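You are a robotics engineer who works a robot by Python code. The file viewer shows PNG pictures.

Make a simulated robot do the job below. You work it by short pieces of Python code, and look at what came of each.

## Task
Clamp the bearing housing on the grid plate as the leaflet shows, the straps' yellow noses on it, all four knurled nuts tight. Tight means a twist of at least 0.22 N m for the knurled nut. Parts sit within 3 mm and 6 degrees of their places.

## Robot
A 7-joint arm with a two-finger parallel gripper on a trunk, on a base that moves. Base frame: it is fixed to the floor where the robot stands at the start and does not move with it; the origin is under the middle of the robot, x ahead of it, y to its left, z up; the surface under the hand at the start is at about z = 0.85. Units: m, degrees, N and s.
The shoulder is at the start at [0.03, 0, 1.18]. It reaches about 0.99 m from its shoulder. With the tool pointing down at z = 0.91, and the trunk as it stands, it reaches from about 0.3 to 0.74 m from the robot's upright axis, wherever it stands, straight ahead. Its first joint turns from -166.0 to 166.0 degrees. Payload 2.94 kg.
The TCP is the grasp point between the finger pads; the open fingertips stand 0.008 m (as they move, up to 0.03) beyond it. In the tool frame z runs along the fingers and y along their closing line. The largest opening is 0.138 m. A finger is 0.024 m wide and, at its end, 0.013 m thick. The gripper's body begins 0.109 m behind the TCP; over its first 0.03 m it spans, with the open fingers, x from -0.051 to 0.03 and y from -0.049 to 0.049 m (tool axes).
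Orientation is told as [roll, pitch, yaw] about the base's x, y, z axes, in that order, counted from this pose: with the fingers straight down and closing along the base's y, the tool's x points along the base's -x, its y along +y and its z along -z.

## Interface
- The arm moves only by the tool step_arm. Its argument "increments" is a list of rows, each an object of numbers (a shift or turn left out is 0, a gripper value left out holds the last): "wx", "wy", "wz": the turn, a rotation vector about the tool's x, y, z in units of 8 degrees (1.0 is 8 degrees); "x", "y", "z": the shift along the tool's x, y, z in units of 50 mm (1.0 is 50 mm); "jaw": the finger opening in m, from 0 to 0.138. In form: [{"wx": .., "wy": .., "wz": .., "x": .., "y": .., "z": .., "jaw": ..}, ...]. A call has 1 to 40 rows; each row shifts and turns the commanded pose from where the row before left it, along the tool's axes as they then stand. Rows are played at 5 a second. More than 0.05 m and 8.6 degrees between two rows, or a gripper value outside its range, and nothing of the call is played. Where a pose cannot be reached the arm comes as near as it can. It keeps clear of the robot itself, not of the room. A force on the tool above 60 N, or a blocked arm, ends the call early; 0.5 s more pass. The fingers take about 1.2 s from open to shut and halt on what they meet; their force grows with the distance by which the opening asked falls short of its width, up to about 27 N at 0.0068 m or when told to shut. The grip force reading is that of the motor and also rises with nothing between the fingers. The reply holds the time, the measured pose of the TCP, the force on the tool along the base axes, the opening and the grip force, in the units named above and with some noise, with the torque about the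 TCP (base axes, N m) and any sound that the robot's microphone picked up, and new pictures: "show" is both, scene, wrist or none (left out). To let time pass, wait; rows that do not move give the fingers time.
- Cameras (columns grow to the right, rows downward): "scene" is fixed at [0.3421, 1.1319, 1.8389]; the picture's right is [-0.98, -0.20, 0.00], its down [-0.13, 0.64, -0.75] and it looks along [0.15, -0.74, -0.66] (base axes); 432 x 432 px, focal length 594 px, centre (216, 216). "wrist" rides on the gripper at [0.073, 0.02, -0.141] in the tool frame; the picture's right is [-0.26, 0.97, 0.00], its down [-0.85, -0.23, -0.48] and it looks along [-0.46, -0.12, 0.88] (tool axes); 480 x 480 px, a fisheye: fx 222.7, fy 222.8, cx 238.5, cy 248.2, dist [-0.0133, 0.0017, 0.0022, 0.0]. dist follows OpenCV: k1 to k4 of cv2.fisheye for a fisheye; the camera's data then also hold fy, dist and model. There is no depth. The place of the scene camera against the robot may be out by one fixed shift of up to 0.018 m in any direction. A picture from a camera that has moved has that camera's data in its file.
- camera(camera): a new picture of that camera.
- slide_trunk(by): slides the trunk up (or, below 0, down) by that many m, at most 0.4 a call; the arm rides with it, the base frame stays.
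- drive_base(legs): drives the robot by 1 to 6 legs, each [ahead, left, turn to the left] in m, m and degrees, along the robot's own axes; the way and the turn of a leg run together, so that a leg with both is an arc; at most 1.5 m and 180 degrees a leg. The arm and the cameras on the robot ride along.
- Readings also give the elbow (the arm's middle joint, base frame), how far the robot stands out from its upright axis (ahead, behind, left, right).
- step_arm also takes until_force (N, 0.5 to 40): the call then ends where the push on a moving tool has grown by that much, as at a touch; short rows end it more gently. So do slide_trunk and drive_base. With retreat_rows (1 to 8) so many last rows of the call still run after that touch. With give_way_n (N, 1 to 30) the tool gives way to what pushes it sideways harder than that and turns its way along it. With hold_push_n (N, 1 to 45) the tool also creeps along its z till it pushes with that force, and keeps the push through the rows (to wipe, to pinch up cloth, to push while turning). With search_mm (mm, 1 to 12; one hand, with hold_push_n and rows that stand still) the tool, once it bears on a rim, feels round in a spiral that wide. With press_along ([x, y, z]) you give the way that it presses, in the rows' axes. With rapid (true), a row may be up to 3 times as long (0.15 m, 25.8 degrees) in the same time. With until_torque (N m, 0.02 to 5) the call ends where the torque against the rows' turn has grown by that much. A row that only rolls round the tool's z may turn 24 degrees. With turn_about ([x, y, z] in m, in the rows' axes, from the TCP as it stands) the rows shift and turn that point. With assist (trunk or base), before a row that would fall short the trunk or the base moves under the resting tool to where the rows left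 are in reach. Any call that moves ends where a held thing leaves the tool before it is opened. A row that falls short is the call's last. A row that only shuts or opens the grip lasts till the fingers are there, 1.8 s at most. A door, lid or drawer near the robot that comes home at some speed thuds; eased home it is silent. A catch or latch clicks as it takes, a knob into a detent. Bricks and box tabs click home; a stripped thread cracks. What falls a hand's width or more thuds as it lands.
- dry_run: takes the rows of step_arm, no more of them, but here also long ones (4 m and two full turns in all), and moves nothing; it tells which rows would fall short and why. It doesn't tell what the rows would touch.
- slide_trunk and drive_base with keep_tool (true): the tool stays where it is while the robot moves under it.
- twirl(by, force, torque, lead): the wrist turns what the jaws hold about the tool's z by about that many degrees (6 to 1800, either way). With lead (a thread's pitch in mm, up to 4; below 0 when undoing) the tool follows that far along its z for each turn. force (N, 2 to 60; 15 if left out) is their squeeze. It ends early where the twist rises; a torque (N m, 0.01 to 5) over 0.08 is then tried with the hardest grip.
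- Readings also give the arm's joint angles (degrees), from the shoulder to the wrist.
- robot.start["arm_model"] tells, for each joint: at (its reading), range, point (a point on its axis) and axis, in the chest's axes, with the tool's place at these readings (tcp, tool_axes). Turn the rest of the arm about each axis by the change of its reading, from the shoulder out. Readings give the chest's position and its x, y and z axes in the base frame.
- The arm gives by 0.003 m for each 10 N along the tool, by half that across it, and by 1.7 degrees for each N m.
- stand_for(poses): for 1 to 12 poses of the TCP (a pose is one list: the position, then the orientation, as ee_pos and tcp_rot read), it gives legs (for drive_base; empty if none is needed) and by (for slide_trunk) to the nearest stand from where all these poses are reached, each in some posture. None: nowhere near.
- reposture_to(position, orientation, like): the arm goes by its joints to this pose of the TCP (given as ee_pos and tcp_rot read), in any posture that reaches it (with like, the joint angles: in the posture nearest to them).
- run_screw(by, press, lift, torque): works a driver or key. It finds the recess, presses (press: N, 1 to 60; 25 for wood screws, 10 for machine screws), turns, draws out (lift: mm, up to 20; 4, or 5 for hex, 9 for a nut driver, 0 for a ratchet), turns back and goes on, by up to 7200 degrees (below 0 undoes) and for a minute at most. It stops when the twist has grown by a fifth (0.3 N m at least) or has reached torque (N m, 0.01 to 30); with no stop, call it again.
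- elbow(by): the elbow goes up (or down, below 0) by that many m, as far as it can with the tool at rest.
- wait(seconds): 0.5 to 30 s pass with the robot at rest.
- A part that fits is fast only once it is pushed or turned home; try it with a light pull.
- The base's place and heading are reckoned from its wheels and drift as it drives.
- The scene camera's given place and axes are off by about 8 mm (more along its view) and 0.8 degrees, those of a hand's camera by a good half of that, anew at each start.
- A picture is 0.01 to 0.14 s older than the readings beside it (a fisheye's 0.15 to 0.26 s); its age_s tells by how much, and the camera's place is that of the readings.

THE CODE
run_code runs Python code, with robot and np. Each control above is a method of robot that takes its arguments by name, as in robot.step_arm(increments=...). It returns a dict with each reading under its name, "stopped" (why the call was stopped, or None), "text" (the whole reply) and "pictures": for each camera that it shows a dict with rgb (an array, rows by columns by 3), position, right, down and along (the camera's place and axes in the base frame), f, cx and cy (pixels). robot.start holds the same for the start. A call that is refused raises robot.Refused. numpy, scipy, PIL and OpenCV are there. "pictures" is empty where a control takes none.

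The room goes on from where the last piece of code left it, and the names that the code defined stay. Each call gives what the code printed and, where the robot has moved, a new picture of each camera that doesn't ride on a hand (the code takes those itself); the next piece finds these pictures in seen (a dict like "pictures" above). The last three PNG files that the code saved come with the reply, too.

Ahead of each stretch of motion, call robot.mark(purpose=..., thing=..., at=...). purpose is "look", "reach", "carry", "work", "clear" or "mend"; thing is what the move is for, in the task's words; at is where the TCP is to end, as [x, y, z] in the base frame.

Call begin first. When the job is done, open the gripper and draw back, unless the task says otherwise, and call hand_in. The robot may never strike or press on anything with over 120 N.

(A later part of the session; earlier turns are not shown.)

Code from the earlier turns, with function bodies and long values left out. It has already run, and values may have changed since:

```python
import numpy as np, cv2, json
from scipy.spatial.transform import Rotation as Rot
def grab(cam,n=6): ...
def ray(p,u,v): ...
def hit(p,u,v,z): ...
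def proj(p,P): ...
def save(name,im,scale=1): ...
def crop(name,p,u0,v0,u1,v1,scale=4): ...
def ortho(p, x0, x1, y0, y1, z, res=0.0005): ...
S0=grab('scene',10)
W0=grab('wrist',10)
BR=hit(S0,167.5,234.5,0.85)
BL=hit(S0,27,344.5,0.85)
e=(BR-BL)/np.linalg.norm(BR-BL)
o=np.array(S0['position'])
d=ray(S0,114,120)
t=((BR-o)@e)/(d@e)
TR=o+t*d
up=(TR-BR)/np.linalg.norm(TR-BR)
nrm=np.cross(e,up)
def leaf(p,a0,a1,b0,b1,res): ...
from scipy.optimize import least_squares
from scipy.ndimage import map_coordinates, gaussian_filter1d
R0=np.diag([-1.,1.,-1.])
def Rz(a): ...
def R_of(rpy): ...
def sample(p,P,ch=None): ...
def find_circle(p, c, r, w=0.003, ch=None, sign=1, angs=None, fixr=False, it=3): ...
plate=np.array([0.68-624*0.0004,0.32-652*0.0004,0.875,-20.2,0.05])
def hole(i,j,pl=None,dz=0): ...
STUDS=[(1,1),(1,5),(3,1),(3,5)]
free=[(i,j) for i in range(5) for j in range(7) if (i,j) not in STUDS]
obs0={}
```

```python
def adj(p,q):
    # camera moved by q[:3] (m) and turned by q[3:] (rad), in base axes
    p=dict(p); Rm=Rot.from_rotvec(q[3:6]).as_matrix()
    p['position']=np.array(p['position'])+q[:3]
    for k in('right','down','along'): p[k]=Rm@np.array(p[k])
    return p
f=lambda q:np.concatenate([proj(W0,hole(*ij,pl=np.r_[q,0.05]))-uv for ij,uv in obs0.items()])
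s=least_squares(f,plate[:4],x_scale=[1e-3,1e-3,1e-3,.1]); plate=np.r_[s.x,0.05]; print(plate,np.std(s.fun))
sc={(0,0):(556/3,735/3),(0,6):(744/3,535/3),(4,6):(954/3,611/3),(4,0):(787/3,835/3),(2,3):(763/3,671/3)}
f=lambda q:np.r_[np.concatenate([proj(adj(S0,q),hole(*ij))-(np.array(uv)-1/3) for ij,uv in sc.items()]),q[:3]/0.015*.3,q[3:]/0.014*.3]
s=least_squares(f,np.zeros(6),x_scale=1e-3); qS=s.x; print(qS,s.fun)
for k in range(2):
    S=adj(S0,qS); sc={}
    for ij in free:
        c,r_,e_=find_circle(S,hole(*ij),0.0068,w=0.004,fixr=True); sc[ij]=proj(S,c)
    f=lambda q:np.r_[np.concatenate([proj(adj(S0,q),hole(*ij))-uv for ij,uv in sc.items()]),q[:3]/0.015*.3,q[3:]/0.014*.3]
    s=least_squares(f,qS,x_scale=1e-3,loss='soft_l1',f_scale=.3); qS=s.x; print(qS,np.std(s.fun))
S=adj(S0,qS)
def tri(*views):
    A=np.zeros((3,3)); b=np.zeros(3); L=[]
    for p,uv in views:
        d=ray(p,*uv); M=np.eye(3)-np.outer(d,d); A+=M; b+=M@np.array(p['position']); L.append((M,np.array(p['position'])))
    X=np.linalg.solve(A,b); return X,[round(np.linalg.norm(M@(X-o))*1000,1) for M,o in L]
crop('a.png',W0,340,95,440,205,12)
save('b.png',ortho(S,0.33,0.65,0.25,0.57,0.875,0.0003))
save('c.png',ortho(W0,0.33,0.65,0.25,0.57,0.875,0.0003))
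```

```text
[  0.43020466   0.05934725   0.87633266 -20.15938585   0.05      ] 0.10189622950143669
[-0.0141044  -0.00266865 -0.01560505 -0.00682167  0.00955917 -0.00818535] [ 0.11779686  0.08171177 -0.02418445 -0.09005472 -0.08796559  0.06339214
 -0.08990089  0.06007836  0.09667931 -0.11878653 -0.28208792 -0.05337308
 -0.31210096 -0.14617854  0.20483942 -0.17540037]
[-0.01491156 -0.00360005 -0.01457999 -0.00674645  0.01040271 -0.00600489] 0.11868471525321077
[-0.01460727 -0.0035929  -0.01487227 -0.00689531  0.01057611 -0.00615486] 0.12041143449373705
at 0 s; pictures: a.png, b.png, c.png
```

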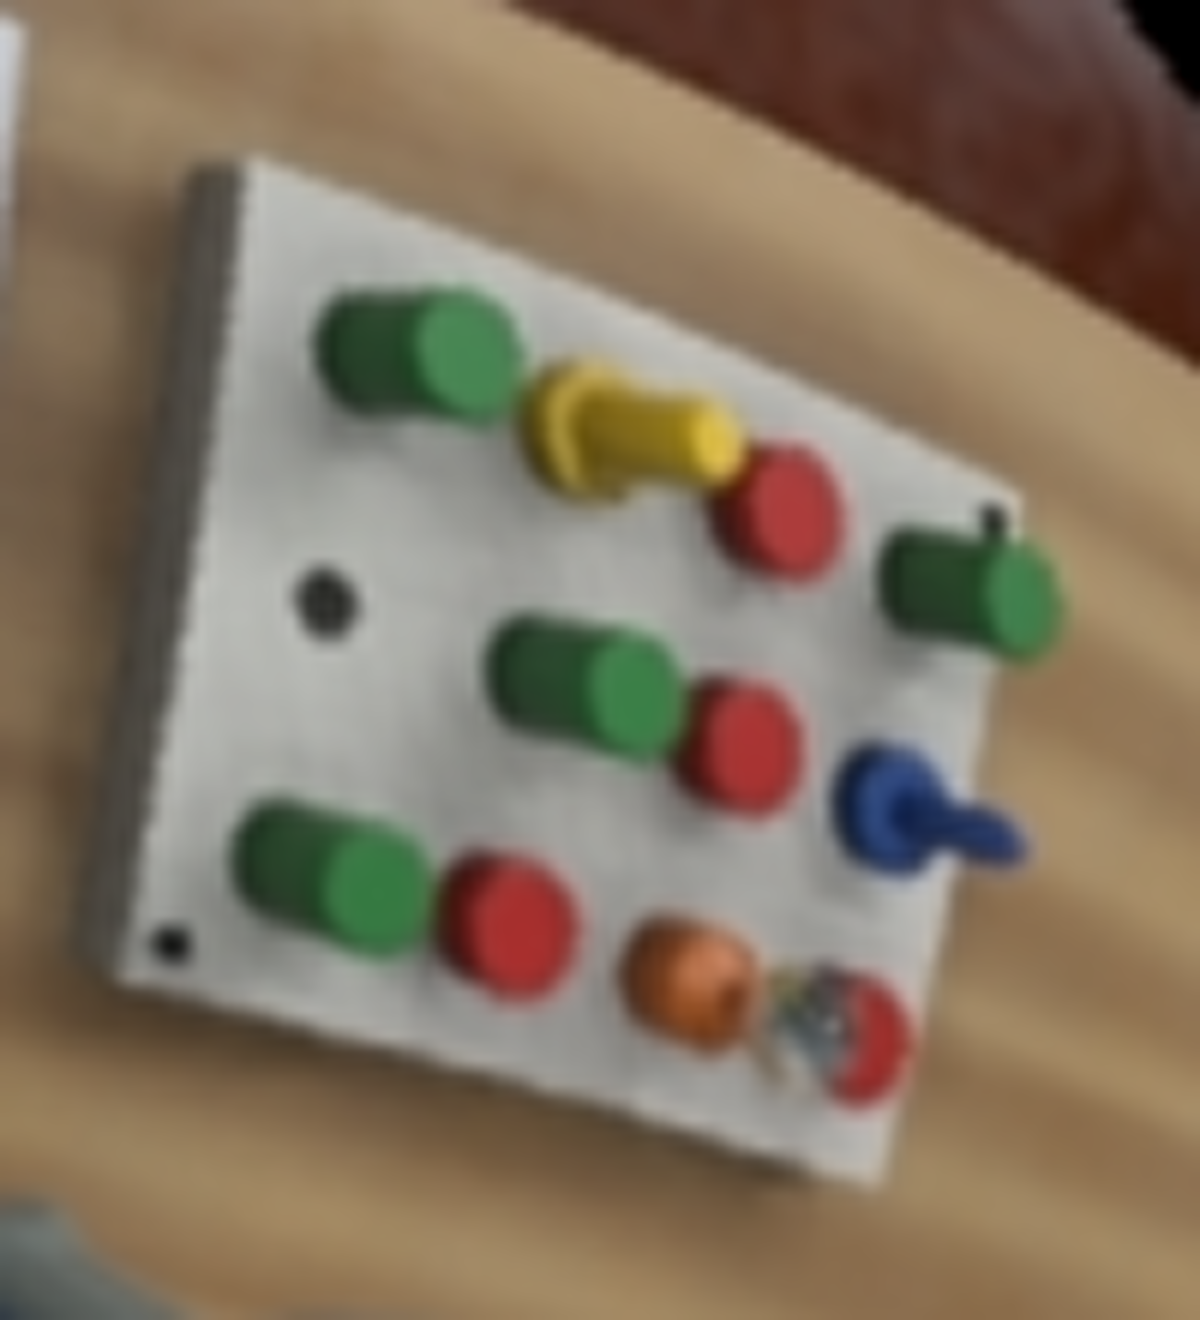

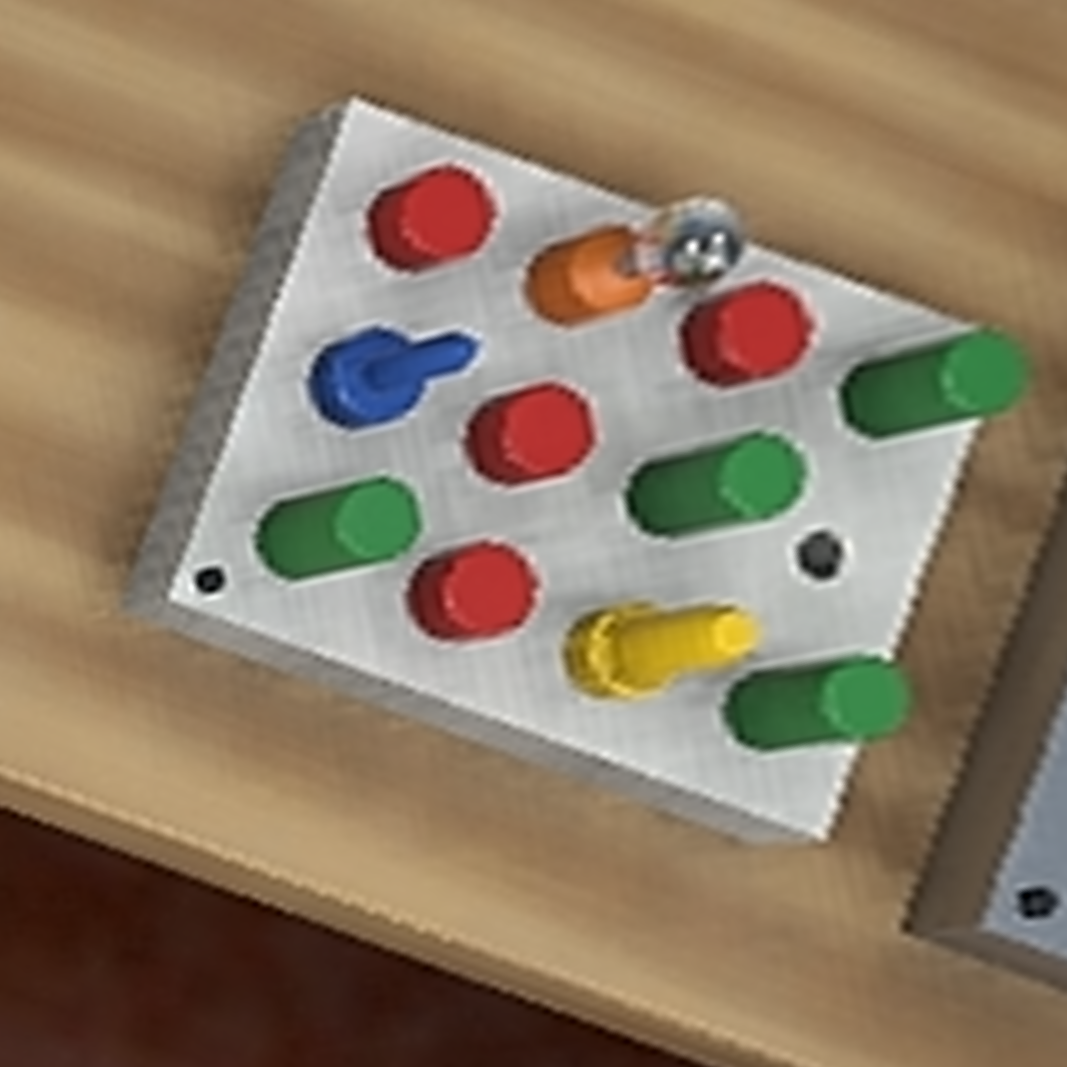

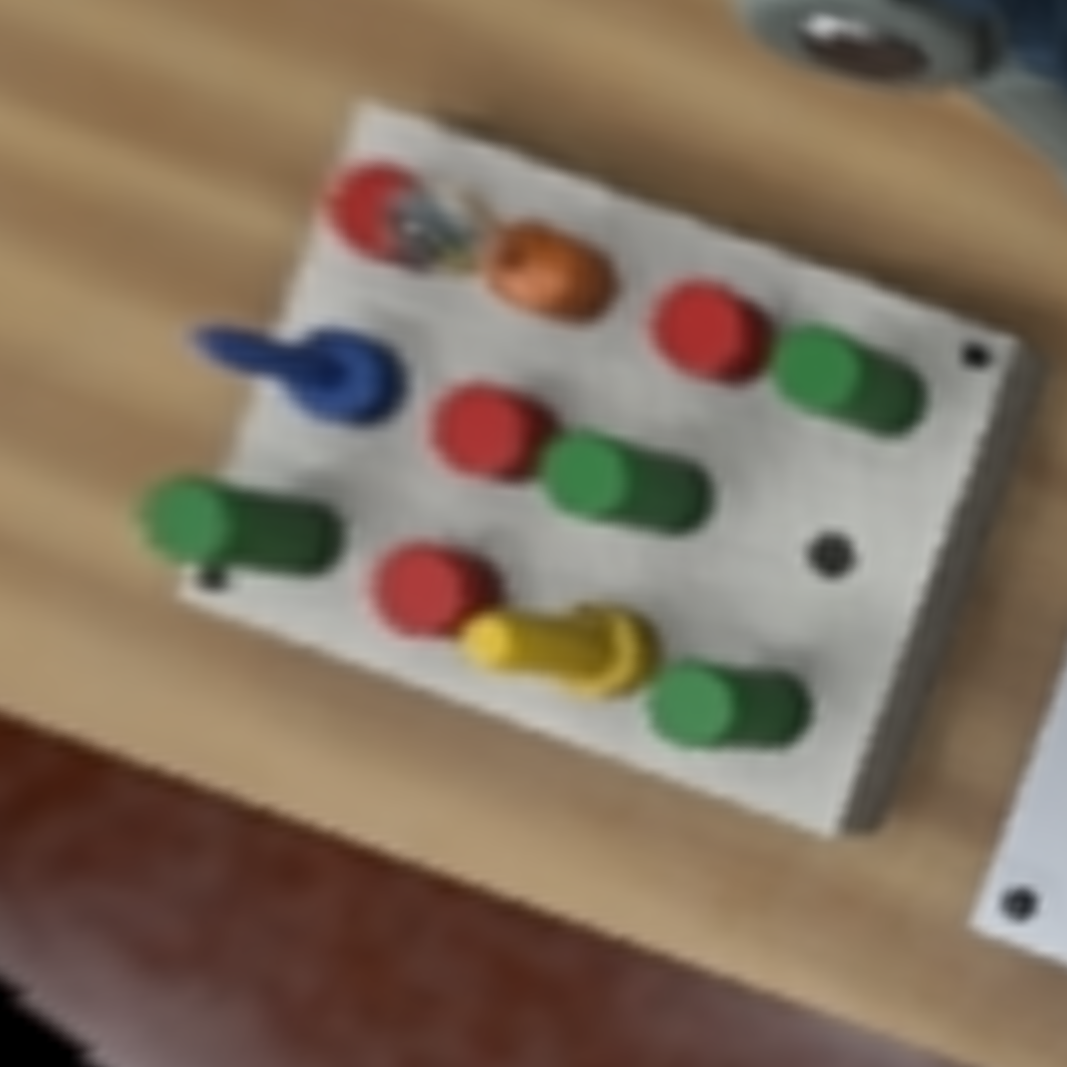

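```python
def o2w(u,v,x1=0.65,y1=0.57,res=0.0003,z=0.875): return np.array([x1-v*res,y1-u*res,z])
def T2(a,b): return tri((S,proj(S,o2w(*a))),(W0,proj(W0,o2w(*b))))
pts=dict(hole=((820,554),(831,555)),c1=((353,97),(361,100)),c2=((170,598),(177,597)),c3=((826,839),(838,835)),scr=((209,579),(211,577)),
 red00=((447,212),(375,209)),red02=((763,328),(701,328)),red11=((547,430),(480,431)),red21=((489,590),(421,591)),
 g03=((986,371),(817,367)),g12=((762,474),(584,474)),g20=((378,519),(185,518)),g23=((866,697),(692,704)),
 ytip=((733,629),(489,639)),btip=((470,349),(203,338)),ball=((697,241),(432,223)))
for k,(a,b) in pts.items():
    X,e_=T2(a,b); print(k,np.round(X,4),e_)
for ij,uv in {(1,5):(772,533),(3,5):(883,569),(1,1):(647,665),(3,1):(765,714)}.items():
    b=hole(*ij); uvs=np.array(uv)/3-1/3
    s=least_squares(lambda h:proj(S,b+[0,0,h[0]])-uvs,[0.06]); print(ij,s.x,s.fun)
for k,uv in dict(nutA=(517,626),nutB=(813,438),nutC=(1005,348),nutD=(1103,432),st1=(538,408),st2=(615,324),st3=(703,427),st4=(991,498),hous=(848,313)).items():
    X=hit(S,*(np.array(uv)/3-1/3),0.865 if k!='hous' else 0.895); print(k,np.round(X,3),round(np.hypot(*X[:2]),3))
for k,uv in dict(t1=(1220,396),t2=(640,221),t3=(640,1290),t4=(0,1200)).items():
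    print(k,np.round(hit(S,*(np.array(uv)/3-1/3),0.85),3))
```

```text
hole [0.484  0.3221 0.8727] [np.float64(0.2), np.float64(0.2)]
c1 [0.621  0.4632 0.8735] [np.float64(0.3), np.float64(0.3)]
c2 [0.4709 0.5182 0.8738] [np.float64(0.1), np.float64(0.1)]
c3 [0.3989 0.3201 0.8725] [np.float64(0.4), np.float64(0.4)]
scr [0.4767 0.5071 0.8746] [np.float64(0.3), np.float64(0.3)]
red00 [0.5827 0.4456 0.8881] [np.float64(0.2), np.float64(0.2)]
red02 [0.5484 0.3513 0.8872] [np.float64(0.3), np.float64(0.3)]
red11 [0.5182 0.4155 0.8875] [np.float64(0.3), np.float64(0.3)]
red21 [0.4712 0.4326 0.8875] [np.float64(0.1), np.float64(0.1)]
g03 [0.5313 0.3043 0.9084] [np.float64(0.1), np.float64(0.1)]
g12 [0.5015 0.369  0.9083] [np.float64(0.0), np.float64(0.0)]
g20 [0.4889 0.48   0.9081] [np.float64(0.4), np.float64(0.4)]
g23 [0.4373 0.339  0.9083] [np.float64(0.3), np.float64(0.3)]
ytip [0.4549 0.3864 0.9192] [np.float64(0.2), np.float64(0.2)]
btip [0.5354 0.4624 0.9204] [np.float64(0.5), np.float64(0.5)]
ball [0.5658 0.399  0.9222] [np.float64(0.5), np.float64(0.5)]
(1, 5) [0.05542631] [-0.05759147 -0.00409693]
(3, 5) [0.05944528] [-0.50831644 -0.06282302]
(1, 1) [0.05897829] [-0.0250734  -0.00036587]
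(3, 1) [0.05774752] [-0.53484423 -0.03923757]
nutA [0.642 0.031 0.865] 0.643
nutB [ 0.434 -0.297  0.865] 0.526
nutC [ 0.26  -0.502  0.865] 0.565
nutD [ 0.161 -0.366  0.865] 0.399
st1 [ 0.703 -0.293  0.865] 0.762
st2 [ 0.662 -0.464  0.865] 0.808
st3 [ 0.54  -0.294  0.865] 0.615
st4 [ 0.262 -0.234  0.865] 0.351
hous [ 0.423 -0.486  0.895] 0.644
t1 [ 0.043 -0.48   0.85 ]
t2 [ 0.686 -0.721  0.85 ]
t3 [0.426 0.59  0.85 ]
t4 [0.822 0.609 0.85 ]
at 0 s; pictures: none, as the robot has not moved
```

```python
from scipy.spatial.transform import Slerp
rs=[robot.camera(camera='wrist') for i in range(6)]
print(rs[0]['text'])
for r in rs: print(r.get('ee_pos'),r.get('tcp_rot'),r.get('wrist_force'),r['pictures']['wrist']['position'],r['pictures']['wrist']['along'])
def plan(p0,Rs,j0,wps,v=0.042,w=7.8,blend=0.03,acc=2.0):
    # wps: list of (pos,R,jaw[,speed factor]); corners are rounded, the pace eases in and out
    P=[np.array(p0,float)]+[np.array(x[0],float) for x in wps]; RR=[Rs]+[x[1] for x in wps]; J=[j0]+[x[2] for x in wps]
    F=[x[3] if len(x)>3 else 1. for x in wps]
    n=len(wps); N=200; pts=[];rots=[];jw=[];fs=[]
    L=[np.linalg.norm(P[i+1]-P[i]) for i in range(n)]
    b=[0]+[min(blend,0.45*L[i-1],0.45*L[i]) for i in range(1,n)]+[0]
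    for i in range(n):
        sl=Slerp([0,1],Rot.from_matrix([RR[i],RR[i+1]]))
        for t in np.linspace(0,1,N,endpoint=False):
            p=P[i]+t*(P[i+1]-P[i]); d0=t*L[i]; d1=(1-t)*L[i]
            if d0<b[i]:
                u=0.5+0.5*d0/b[i]; A=P[i]-(P[i]-P[i-1])/L[i-1]*b[i]; C=P[i]+(P[i+1]-P[i])/L[i]*b[i]; p=(1-u)**2*A+2*u*(1-u)*P[i]+u*u*C
            elif d1<b[i+1]:
                u=0.5-0.5*d1/b[i+1]; A=P[i+1]-(P[i+1]-P[i])/L[i]*b[i+1]; C=P[i+1]+(P[i+2]-P[i+1])/L[i+1]*b[i+1]; p=(1-u)**2*A+2*u*(1-u)*P[i+1]+u*u*C
            pts.append(p); rots.append(sl(t).as_matrix()); jw.append(J[i]+t*(J[i+1]-J[i])); fs.append(F[i])
    pts.append(P[-1]); rots.append(RR[-1]); jw.append(J[-1]); pts=np.array(pts); ro=Rot.from_matrix(rots)
    ds=np.maximum(np.linalg.norm(np.diff(pts,axis=0),axis=1)/v,np.degrees((ro[:-1].inv()*ro[1:]).magnitude())/w)+1e-9
    vm=np.r_[0.12,np.array(fs)]; vm[-1]=0.12
    for i in range(1,len(vm)): vm[i]=min(vm[i],np.sqrt(vm[i-1]**2+2*ds[i-1]/acc))
    for i in range(len(vm)-2,-1,-1): vm[i]=min(vm[i],np.sqrt(vm[i+1]**2+2*ds[i]/acc))
    T=np.r_[0,np.cumsum(ds/(0.5*(vm[1:]+vm[:-1])))]; K=max(1,int(np.ceil(T[-1])))
    ts=np.linspace(0,T[-1],K+1); ts[-1]=T[-1]; sl=Slerp(T,ro)
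    Q=np.stack([np.interp(ts,T,pts[:,k]) for k in range(3)],1); RQ=sl(np.clip(ts,0,T[-1])).as_matrix(); JQ=np.interp(ts,T,jw)
    rows=[]
    for k in range(K):
        d=RQ[k].T@(Q[k+1]-Q[k])/0.05; rv=np.degrees(Rot.from_matrix(RQ[k].T@RQ[k+1]).as_rotvec())/8
        row=dict(x=d[0],y=d[1],z=d[2],wx=rv[0],wy=rv[1],wz=rv[2])
        if max(J)-min(J)>1e-6:
            # the opening is told in steps of 4 mm or more
            nxt=[JQ[k+1]]; row['jaw']=float(np.clip(JQ[k+1],0,0.138))
        rows.append({a:float(c) for a,c in row.items()})
    if 'jaw' in rows[0]:
        last=J[0]
        for k,row in enumerate(rows):
            jj=row['jaw']
            if abs(jj-J[-1])<0.004: jj=J[-1]
            if abs(jj-last)<0.004 and jj!=J[-1]: jj=last
            row['jaw']=float(jj); last=jj
    return rows
def Ry_(yaw,lean=0): return Rz(yaw)@Rot.from_euler('y',-lean,degrees=True).as_matrix()@R0
p0=np.array(robot.start['ee_pos']); Rs=R_of(robot.start['tcp_rot'])
def one(p0,Rs,p,R):
    d=Rs.T@(np.array(p)-p0)/0.05; rv=np.degrees(Rot.from_matrix(Rs.T@R).as_rotvec())/8
    return dict(x=float(d[0]),y=float(d[1]),z=float(d[2]),wx=float(rv[0]),wy=float(rv[1]),wz=float(rv[2]))
for nm,p,R in [('red00',[0.583,0.446,0.905],Ry_(25)),('red00up',[0.583,0.446,0.99],Ry_(25)),('st1',[0.71,-0.293,0.882],Ry_(0)),('st2',[0.662,-0.464,0.882],Ry_(-35)),('st2l',[0.662,-0.464,0.882],Ry_(-35,15)),('near',[0.33,-0.07,0.93],Ry_(25))]:
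    r=robot.dry_run(increments=[one(p0,Rs,p,R)]); print(nm,r['text'])
```

```text
taken
None None None [0.4224 0.0463 1.3249] [ 0.4603 -0.1221 -0.8793]
None None None [0.4224 0.0463 1.3249] [ 0.4603 -0.1221 -0.8793]
None None None [0.4224 0.0463 1.3249] [ 0.4603 -0.1221 -0.8793]
None None None [0.4224 0.0463 1.3249] [ 0.4603 -0.1221 -0.8793]
None None None [0.4224 0.0463 1.3249] [ 0.4603 -0.1221 -0.8793]
None None None [0.4224 0.0463 1.3249] [ 0.4603 -0.1221 -0.8793]
red00 every row is in reach
red00up every row is in reach
st1 would fall short: row 1 (row 1: the arm is stretched; short by 0.042 m and 0.0 degrees; no clear posture reaches the last pose from here; it does with the base 0.1 m ahead and 0.0 to the left; it does with the tool turned by [0.0, -30.0, 0.0] degrees about the base axes; with assist the robot looks for a place from which the rows are in reach)
st2 would fall short: row 1 (row 1: the arm is stretched; short by 0.104 m and 6.0 degrees; no clear posture reaches the last pose from here; it does with the base 0.2 m ahead and 0.0 to the left; it does with the tool turned by [-17.0, -25.0, 0.0] degrees about the base axes; with assist the robot looks for a place from which the rows are in reach)
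st2l every row is in reach
near every row is in reach
at 0 s; pictures: scene
```

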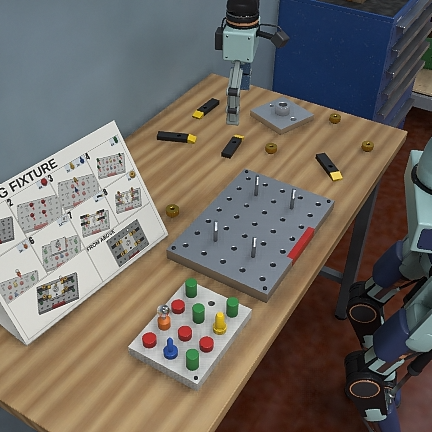

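```python
ST=dict(robot.start); JAW=[0.138]; LOG=[]
def pose(): return np.array(ST['ee_pos']),R_of(ST['tcp_rot'])
def upd(r,quiet=False):
    for k,v in r.items():
        if k not in('pictures',): ST[k]=v
    LOG.append({k:v for k,v in r.items() if k!='pictures'})
    if not quiet:
        print('t',r.get('clock'),'pos',r.get('ee_pos'),'rot',r.get('tcp_rot'),'F',r.get('wrist_force'),'T',r.get('torque'),'gap',r.get('finger_gap'),'gf',r.get('gripper_force'),'stop',r.get('stopped'))
        known=('clock','ee_pos','tcp_rot','wrist_force','torque','finger_gap','gripper_force','joint angles','elbow','trunk travel','robot x','stands out','chest')
        for l in r['text'].split('\n'):
            if not l.startswith(known): print('   >',l)
    return r
def go(wps,start=None,**kw):
    pk={k:kw.pop(k) for k in('v','w','blend','acc') if k in kw}
    p,R=pose() if start is None else start
    wps=[(x[0],x[1],JAW[0] if x[2] is None else x[2])+tuple(x[3:]) for x in wps]
    rows=plan(p,R,JAW[0],wps,**pk)
    for a in range(0,len(rows),40):
        r=upd(robot.step_arm(increments=rows[a:a+40],**kw))
        if r['stopped']: break
    JAW[0]=wps[-1][2]
    return r
VIEWS=[]
def look(n=4):
    p=grab('wrist',n); p['tcp']=pose()[0]; p['R']=pose()[1]; p['gap']=ST['finger_gap']; VIEWS.append(p); return p
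W0['tcp']=p0; W0['R']=Rs; W0['gap']=0.138; VIEWS.append(W0)
robot.mark(purpose='reach',thing='red rest button',at=[0.471,0.433,0.906])
r=go([([0.48,0.26,1.06],Ry_(16),0.08)])
print(r['text'])
W1=look(); save('a.png',W1['rgb'],2)
```

```text
t 2.1 pos [0.4814, 0.259, 1.0599] rot [0.0, 0.2, 15.9] F [0.4, 0.2, -0.2] T [0.03, -0.06, 0.0] gap 0.0797 gf 0.0 stop None
   > joints allow a turn about the tool's z of: [200.0, -230.0]
clock: 2.1
ee_pos: [0.4814, 0.259, 1.0599]
tcp_rot: [0.0, 0.2, 15.9]
wrist_force: [0.4, 0.2, -0.2]
torque: [0.03, -0.06, 0.0]
finger_gap: 0.0797
gripper_force: 0.0
joint angles: [-26.5, 28.6, 4.5, 92.0, -2.5, 59.8, 15.9]
elbow: [0.2081, 0.0962, 1.4804]
joints allow a turn about the tool's z of: [200.0, -230.0]
trunk travel left (down, up): [-0.4, 0.054]
robot x, y, heading: [-0.0001, 0.001, 0.0]
stands out: [0.535, 0.283, 0.321, 0.283]
chest position: [-0.0008, 0.0004, 1.1801]
chest axes: [[1.0, 0.0, 0.0002], [0.0, 1.0, 0.0001], [-0.0002, -0.0001, 1.0]]
at 2 s; pictures: scene, a.png
```

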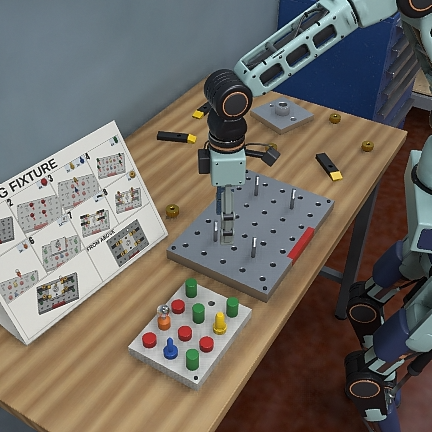

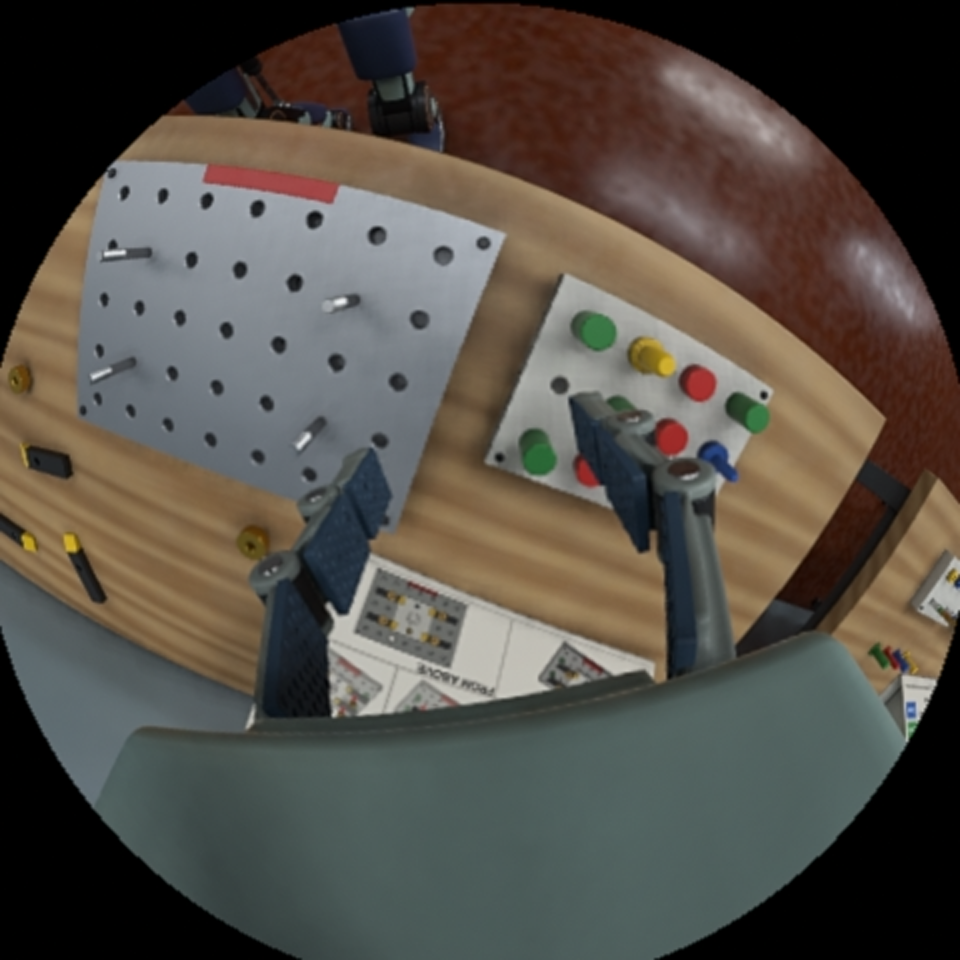

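```python
for p in VIEWS:
    Rc=np.stack([p['right'],p['down'],p['along']],1)
    print(np.round(p['R'].T@(p['position']-p['tcp']),5),np.round((p['R'].T@Rc).T,4).tolist())
CAM_T=np.array([0.073,0.02,-0.141])
Rct=np.mean([p['R'].T@np.stack([p['right'],p['down'],p['along']],1) for p in VIEWS],0); U,_,Vt=np.linalg.svd(Rct); Rct=U@Vt
mount=np.zeros(6)
def cal(p,m=None,d=None):
    m=mount if m is None else m
    Rc=np.stack([p['right'],p['down'],p['along']],1); U,_,Vt=np.linalg.svd(Rc); Rc=U@Vt
    Rt=Rc@Rct.T
    q=dict(p); Rn=Rt@Rot.from_rotvec(m[3:]).as_matrix()@Rct; pos=np.array(p['position'])+Rt@m[:3]
    if d is not None:
        Rd=Rot.from_rotvec(d[3:]).as_matrix(); Rn=Rd@Rn; pos=p['tcp']+Rd@(pos-p['tcp'])+d[:3]
    q['position']=pos; q['right'],q['down'],q['along']=Rn.T
    return q
def detect(p,ijs,maxe=0.45,maxd=0.004,show=None):
    q=cal(p); ob={}
    for ij in ijs:
        h=hole(*ij); uv=proj(q,h)
        if np.hypot(uv[0]-238.5,uv[1]-248.2)>225: continue
        c,r_,e_=find_circle(q,h,0.0068)
        if e_<maxe and abs(r_-0.0068)<0.0007 and np.linalg.norm(c-h)<maxd: ob[ij]=proj(q,c)
    p['obs']=ob
    if show:
        im=cv2.resize(np.clip(p['rgb'],0,255).astype(np.uint8),None,fx=3,fy=3,interpolation=cv2.INTER_CUBIC)
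        for ij,uv in ob.items(): cv2.circle(im,tuple(int(round(a*3+1)) for a in uv),2,(255,255,0),-1)
        save(show,im)
    return ob
W0['obs']=obs0
ob=detect(W1,free,show='a.png'); print(len(ob))
def BA(sp=0.0003,sr=0.06,fixpitch=True):
    global mount,plate
    vs=[p for p in VIEWS if len(p.get('obs',{}))>=4]
    def f(x):
        m=x[:6]; pl=x[6:11]; out=[m[:3]/0.004,m[3:]/0.008,[(pl[4]-0.05)/(1e-6 if fixpitch else 0.002)]]
        for k,p in enumerate(vs):
            d=x[11+6*k:17+6*k]; q=cal(p,m,d)
            P=np.array([hole(*ij,pl=pl) for ij in p['obs']])
            out+=[(proj(q,P)-np.array(list(p['obs'].values()))).ravel()/0.2,d[:3]/sp,d[3:]/np.radians(sr)]
        return np.concatenate(out)
    x0=np.r_[mount,plate,np.zeros(6*len(vs))]; xs=np.full(len(x0),1e-3); xs[9]=0.1
    s=least_squares(f,x0,x_scale=xs,loss='soft_l1',f_scale=1.5)
    sd=np.sqrt(np.diag(np.linalg.inv(s.jac.T@s.jac)))
    mount=s.x[:6]; plate=s.x[6:11]
    print('mount mm',np.round(mount[:3]*1e3,2),'+-',np.round(sd[:3]*1e3,2),'deg',np.round(np.degrees(mount[3:]),2),'+-',np.round(np.degrees(sd[3:6]),2))
    print('plate',np.round(plate,5),'+-',np.round(sd[6:11],5),'rms',np.std(s.fun))
    for k,p in enumerate(vs):
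        p['d']=s.x[11+6*k:17+6*k]
        if len(vs)<9 or k>=len(vs)-3: print('  ',len(p['obs']),np.round(p['d'][:3]*1e3,2),np.round(np.degrees(p['d'][3:]),2))
BA(fixpitch=False); BA()
```

```text
[ 0.0738   0.01989 -0.14103] [[-0.2601, 0.9656, 0.0013], [-0.8488, -0.228, -0.477], [-0.4603, -0.1252, 0.8789]]
[ 0.07362  0.02031 -0.14054] [[-0.2635, 0.9646, -0.0005], [-0.8484, -0.2322, -0.4759], [-0.4592, -0.125, 0.8795]]
20
mount mm [ 0.24 -0.2  -0.  ] +- [3.39 3.44 4.  ] deg [-0.05 -0.2  -0.04] +- [0.1  0.15 0.28]
plate [  0.43159   0.05963   0.87772 -20.1553    0.04986] +- [3.5100e-03 3.5000e-03 4.3400e-03 2.7796e-01 2.1000e-04] rms 0.42693765267804695
   31 [-0.    0.    0.01] [ 0.01 -0.   -0.03]
   20 [ 0.   -0.   -0.01] [-0.   -0.    0.03]
mount mm [-1.57 -0.33 -0.02] +- [2.2  3.44 4.  ] deg [-0.07 -0.22 -0.05] +- [0.1  0.14 0.28]
plate [  0.43356   0.0596    0.87659 -20.14662   0.05   ] +- [0.00207 0.00351 0.00402 0.2776  0.     ] rms 0.4317446276278107
   31 [-0.   -0.03  0.07] [-0.   -0.   -0.03]
   20 [ 0.    0.03 -0.07] [ 0.   -0.    0.03]
at 2 s; pictures: a.png
```

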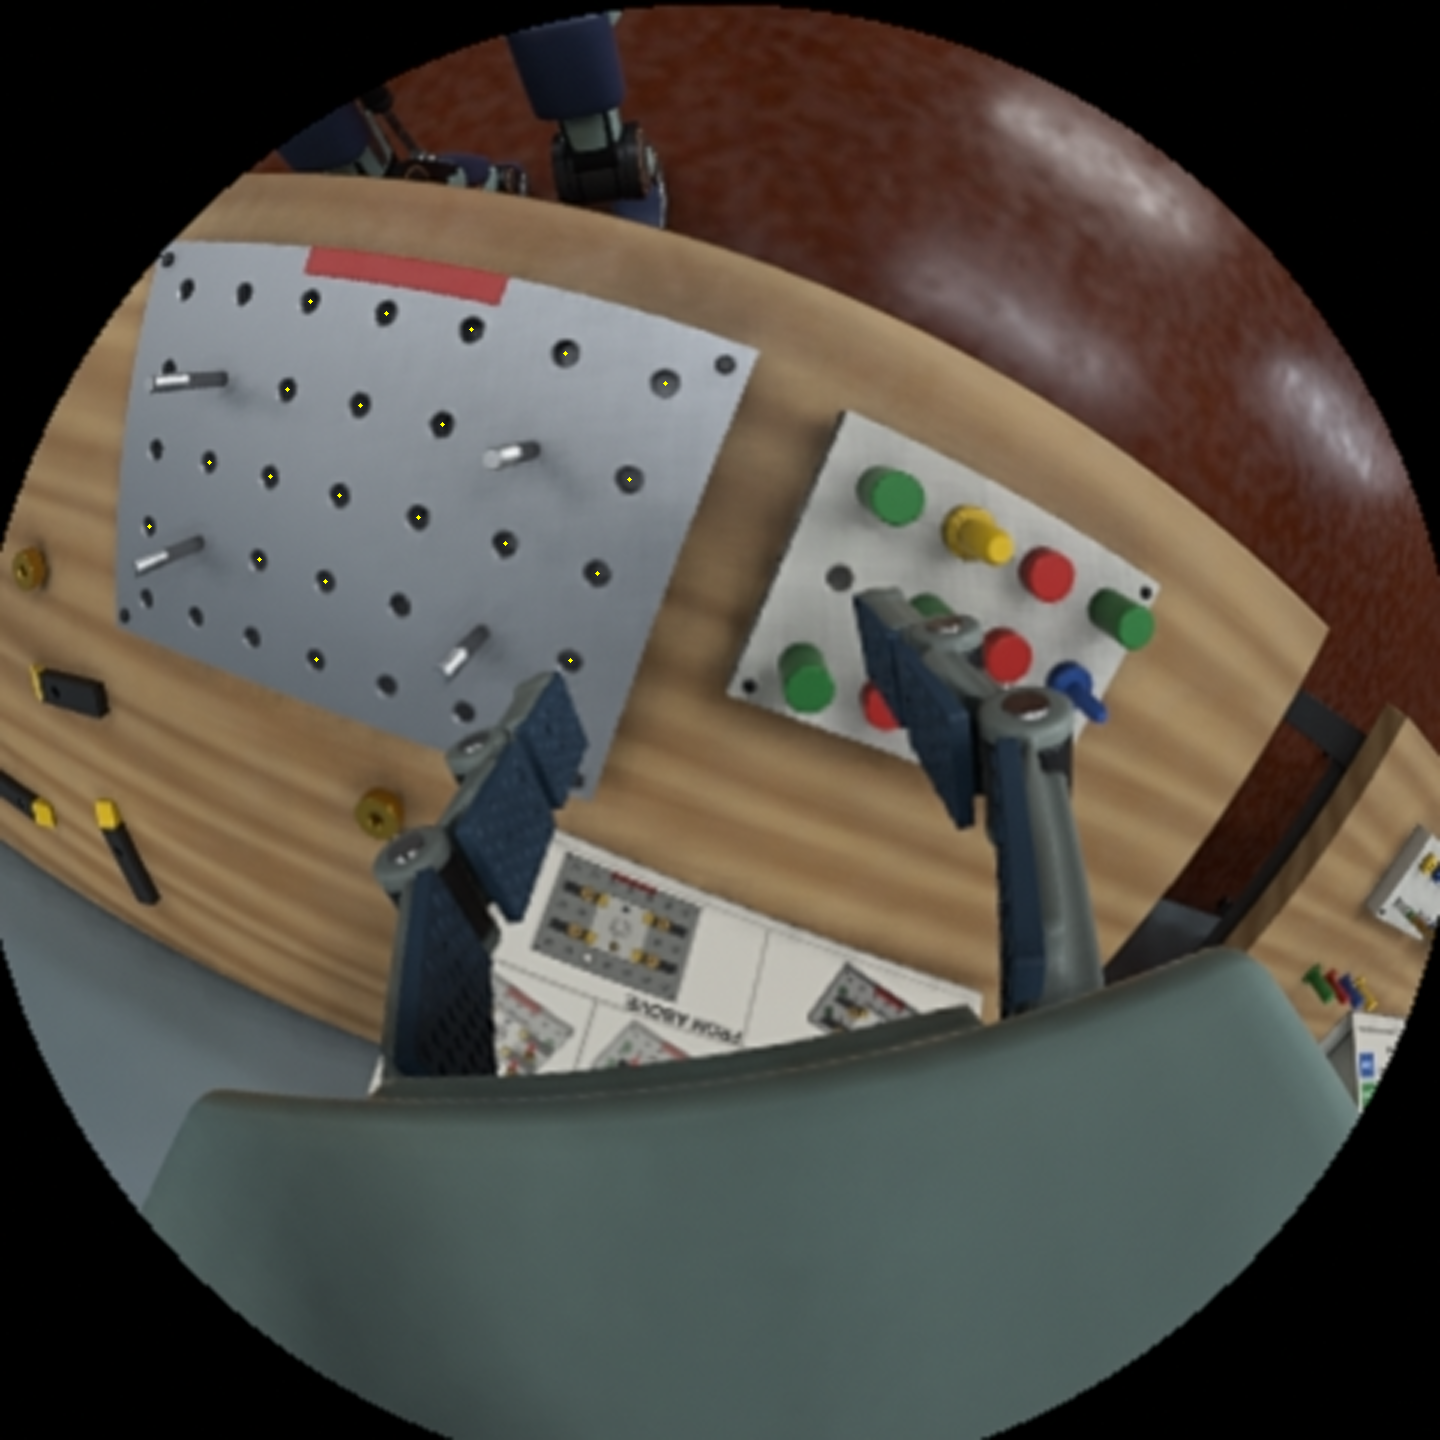

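```python
def zoom(p,u0,v0,w,h,sc=12,grid=10,marks=(),gain=1.0):
    im=cv2.resize(np.clip(p['rgb'][v0:v0+h,u0:u0+w]*gain,0,255).astype(np.uint8),None,fx=sc,fy=sc,interpolation=cv2.INTER_CUBIC)
    tp=lambda u,v:(int(round((u-u0+0.5)*sc-0.5)),int(round((v-v0+0.5)*sc-0.5)))
    if grid:
        for u in range((u0//grid+1)*grid,u0+w,grid):
            cv2.line(im,(tp(u,0)[0],0),(tp(u,0)[0],10),(255,255,0),1); cv2.putText(im,str(u),(tp(u,0)[0]-14,24),0,0.45,(255,255,0),1)
        for v in range((v0//grid+1)*grid,v0+h,grid):
            cv2.line(im,(0,tp(0,v)[1]),(10,tp(0,v)[1]),(255,255,0),1); cv2.putText(im,str(v),(12,tp(0,v)[1]+4),0,0.45,(255,255,0),1)
    for m in marks: cv2.circle(im,tp(*m),2,(255,0,255),-1)
    return im
a=np.vstack([np.hstack([zoom(W0,120,235,50,60,12,gain=1.5),zoom(W0,320,188,50,60,12,gain=1.5)]),np.hstack([zoom(W1,158,218,50,60,12,gain=1.5),zoom(W1,277,188,50,60,12,gain=1.5)])])
save('a.png',a)
```

```text
at 2 s; pictures: a.png
```

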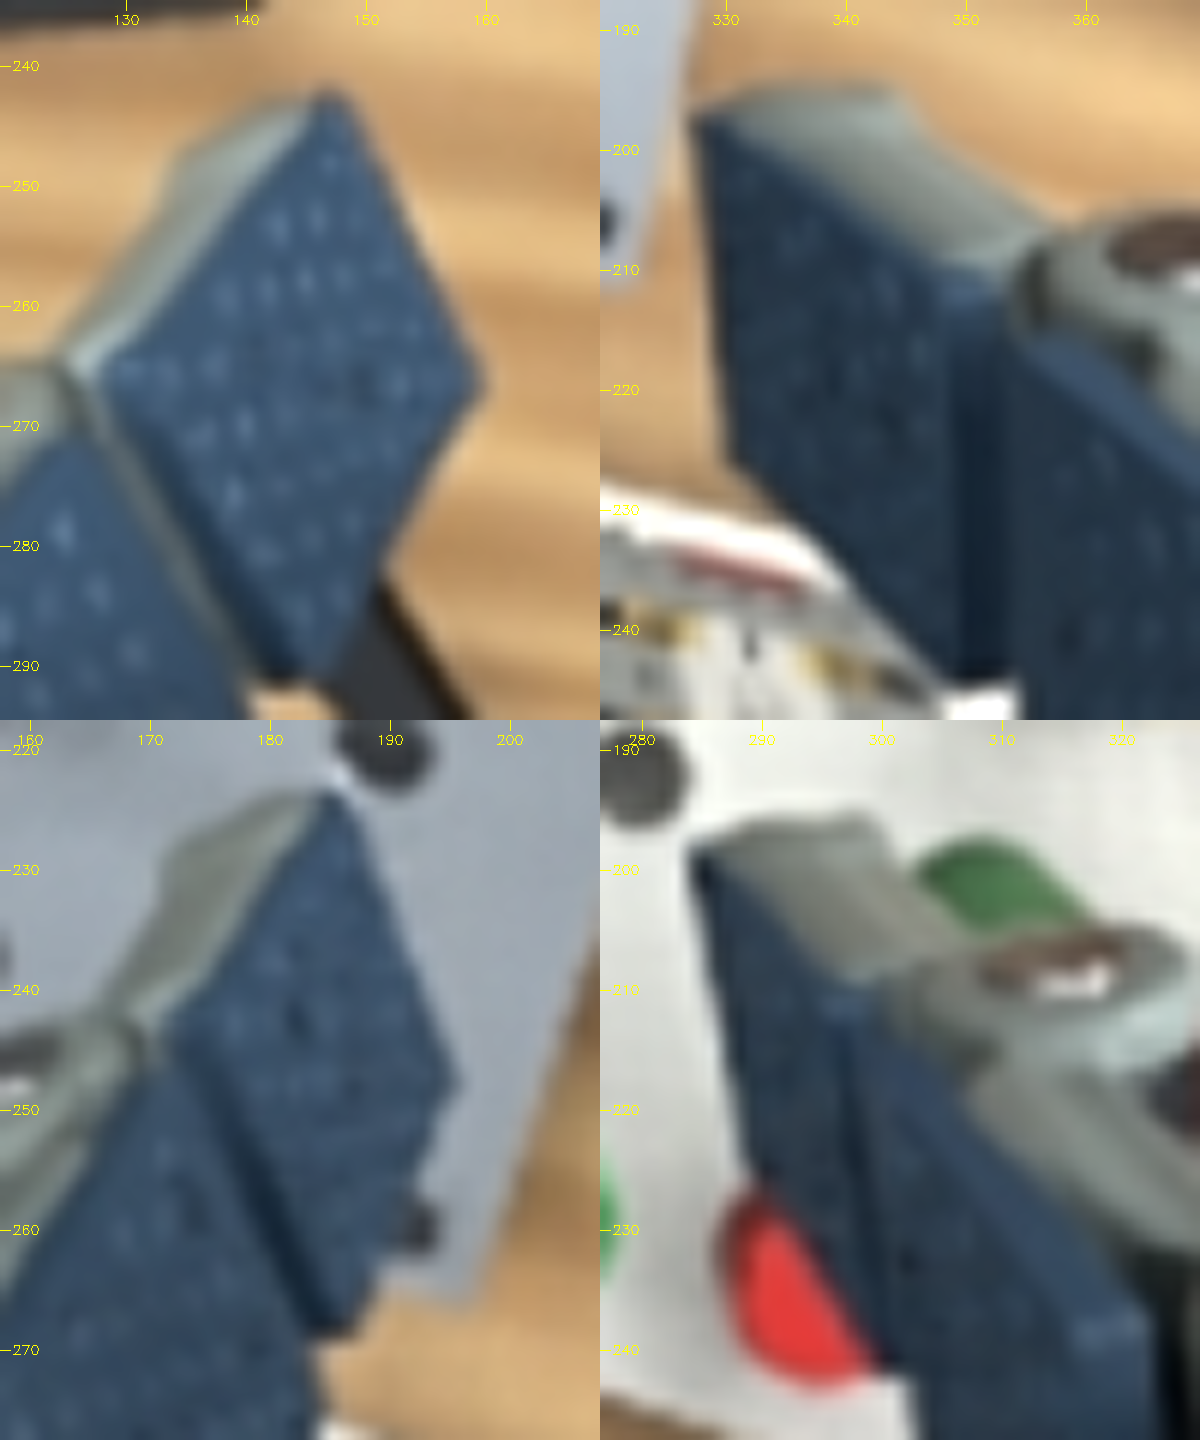

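```python
CAM_T=np.array([0.0735,0.0200,-0.1408])
def toolcam(m=None):
    m=mount if m is None else m
    q={k:W0[k] for k in('f','fy','cx','cy','dist','model')}
    Rn=Rot.from_rotvec(m[3:]).as_matrix()@Rct
    q['position']=CAM_T+m[:3]; q['right'],q['down'],q['along']=Rn.T; return q
FT=[(0.1381,[(148.0,241.8),(160.2,266.5),(326.8,197.0),(330.0,226.0)]),(0.0797,[(186.3,223.0),(196.0,247.8),(283.6,198.2),(288.8,225.5)])]
def f(x):
    m=np.r_[x[:3],mount[3:5],x[3]]; q=toolcam(m); out=[]
    for k,(g,uv) in enumerate(FT):
        z=[0.008,x[4]][k]; hw=x[5]; g=g+x[6]
        P=np.array([[hw,-g/2,z],[-hw,-g/2,z],[hw,g/2,z],[-hw,g/2,z]])
        out.append((proj(q,P)-np.array(uv)).ravel())
    return np.r_[np.concatenate(out),x[6]/0.001*0.3]
s=least_squares(f,[0,0,0,0,0.025,0.012,0],x_scale=1e-3); print(np.round(s.x*1000,2),np.round(s.fun,2)); print(np.sqrt(np.diag(np.linalg.inv(s.jac.T@s.jac)))*0.3*1000)
```

```text
[-8.44 -2.07  2.8  -2.61 25.96 11.76 -0.11] [ 0.19  0.01 -0.04 -0.07  0.16 -0.17 -0.04  0.22 -0.06  0.11 -0.06  0.01
 -0.07  0.02 -0.07 -0.13 -0.03]
[0.38866487 0.17655247 0.78660423 1.54959878 0.45802397 0.11309881
 0.62920499]
at 2 s; pictures: none, as the robot has not moved
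```

```python
def BA(sp=0.0002,sr=0.04,fixpitch=True,fingers=True,verbose=True):
    global mount,plate
    vs=[p for p in VIEWS if len(p.get('obs',{}))>=4]
    nf=len(FT); o=11+nf+1
    def f(x):
        m=x[:6]; pl=x[6:11]; out=[m[:3]/0.006,m[3:]/0.008,[(pl[4]-0.05)/(1e-6 if fixpitch else 0.002)]]
        q=toolcam(m); hw=x[11]; out.append([(hw-0.012)/0.0005,(x[12]-0.008)/0.0007])
        for k,(g,uv) in enumerate(FT):
            z=x[12+k]; P=np.array([[hw,-g/2,z],[-hw,-g/2,z],[hw,g/2,z],[-hw,g/2,z]])
            out.append((proj(q,P)-np.array(uv)).ravel()/(0.3 if fingers else 30))
        for k,p in enumerate(vs):
            d=x[o+6*k:o+6+6*k]; q=cal(p,m,d)
            P=np.array([hole(*ij,pl=pl) for ij in p['obs']])
            out+=[(proj(q,P)-np.array(list(p['obs'].values()))).ravel()/0.15,d[:3]/sp,d[3:]/np.radians(sr)]
        return np.concatenate(out)
    x0=np.r_[mount,plate,0.012,0.008,[0.027]*(nf-1),np.zeros(6*len(vs))]; xs=np.full(len(x0),1e-3); xs[9]=0.1
    s=least_squares(f,x0,x_scale=xs,loss='soft_l1',f_scale=1.5)
    sd=np.sqrt(np.diag(np.linalg.inv(s.jac.T@s.jac)))
    mount=s.x[:6]; plate=s.x[6:11]
    print('mount mm',np.round(mount[:3]*1e3,2),'+-',np.round(sd[:3]*1e3,2),'deg',np.round(np.degrees(mount[3:]),2),'+-',np.round(np.degrees(sd[3:6]),2))
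    print('plate',np.round(plate,5),'+-',np.round(sd[6:11],5),'cost',round(s.cost,1),'fing',np.round(s.x[11:o]*1e3,2))
    for k,p in enumerate(vs):
        p['d']=s.x[o+6*k:o+6+6*k]
        if verbose and (len(vs)<9 or k>=len(vs)-3): print('  ',len(p['obs']),np.round(p['d'][:3]*1e3,2),np.round(np.degrees(p['d'][3:]),2))
BA(fingers=False);BA(fixpitch=False); BA()
r=go([([0.478,0.433,0.985],Ry_(25),0.05)])
W2=look(); save('a.png',W2['rgb'],2)
print(np.round(W2['R'].T@(W2['position']-W2['tcp']),5))
```

```text
mount mm [-2.08 -0.63 -0.34] +- [1.74 3.93 5.79] deg [-0.08 -0.21 -0.03] +- [0.07 0.11 0.29]
plate [  0.43402   0.05946   0.8769  -20.16019   0.05   ] +- [0.00155 0.00397 0.0058  0.29461 0.     ] cost 17.7 fing [12.    8.   34.93]
   31 [-0.   -0.    0.05] [ 0.   -0.   -0.03]
   20 [ 0.    0.   -0.05] [-0.   -0.    0.03]
mount mm [-8.26 -2.28  2.62] +- [0.32 0.26 0.76] deg [-0.16 -0.26 -0.11] +- [0.07 0.11 0.08]
plate [  0.44079   0.05873   0.87147 -20.1014    0.0503 ] +- [5.400e-04 3.700e-04 1.090e-03 8.013e-02 9.000e-05] cost 22.3 fing [11.79  7.97 25.97]
   31 [0.09 0.07 0.12] [ 0.01 -0.01 -0.04]
   20 [-0.09 -0.07 -0.12] [-0.01  0.01  0.02]
mount mm [-8.43 -2.29  2.53] +- [0.32 0.3  0.76] deg [-0.17 -0.19 -0.1 ] +- [0.08 0.1  0.08]
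plate [  0.44037   0.05939   0.87392 -20.10268   0.05   ] +- [0.00052 0.00043 0.00079 0.08134 0.     ] cost 26.8 fing [11.79  7.99 26.03]
   31 [ 0.08  0.43 -0.01] [ 0.07 -0.02 -0.04]
   20 [-0.08 -0.43  0.01] [-0.06  0.01  0.02]
t 4.0 pos [0.4747, 0.4339, 0.9848] rot [-0.1, 0.1, 25.0] F [0.2, -0.2, -0.3] T [0.0, 0.02, 0.0] gap 0.0498 gf 0.1 stop None
   > joints allow a turn about the tool's z of: [170.0, -220.0]
[ 0.07463  0.02054 -0.14091]
at 4 s; pictures: scene, a.png
```

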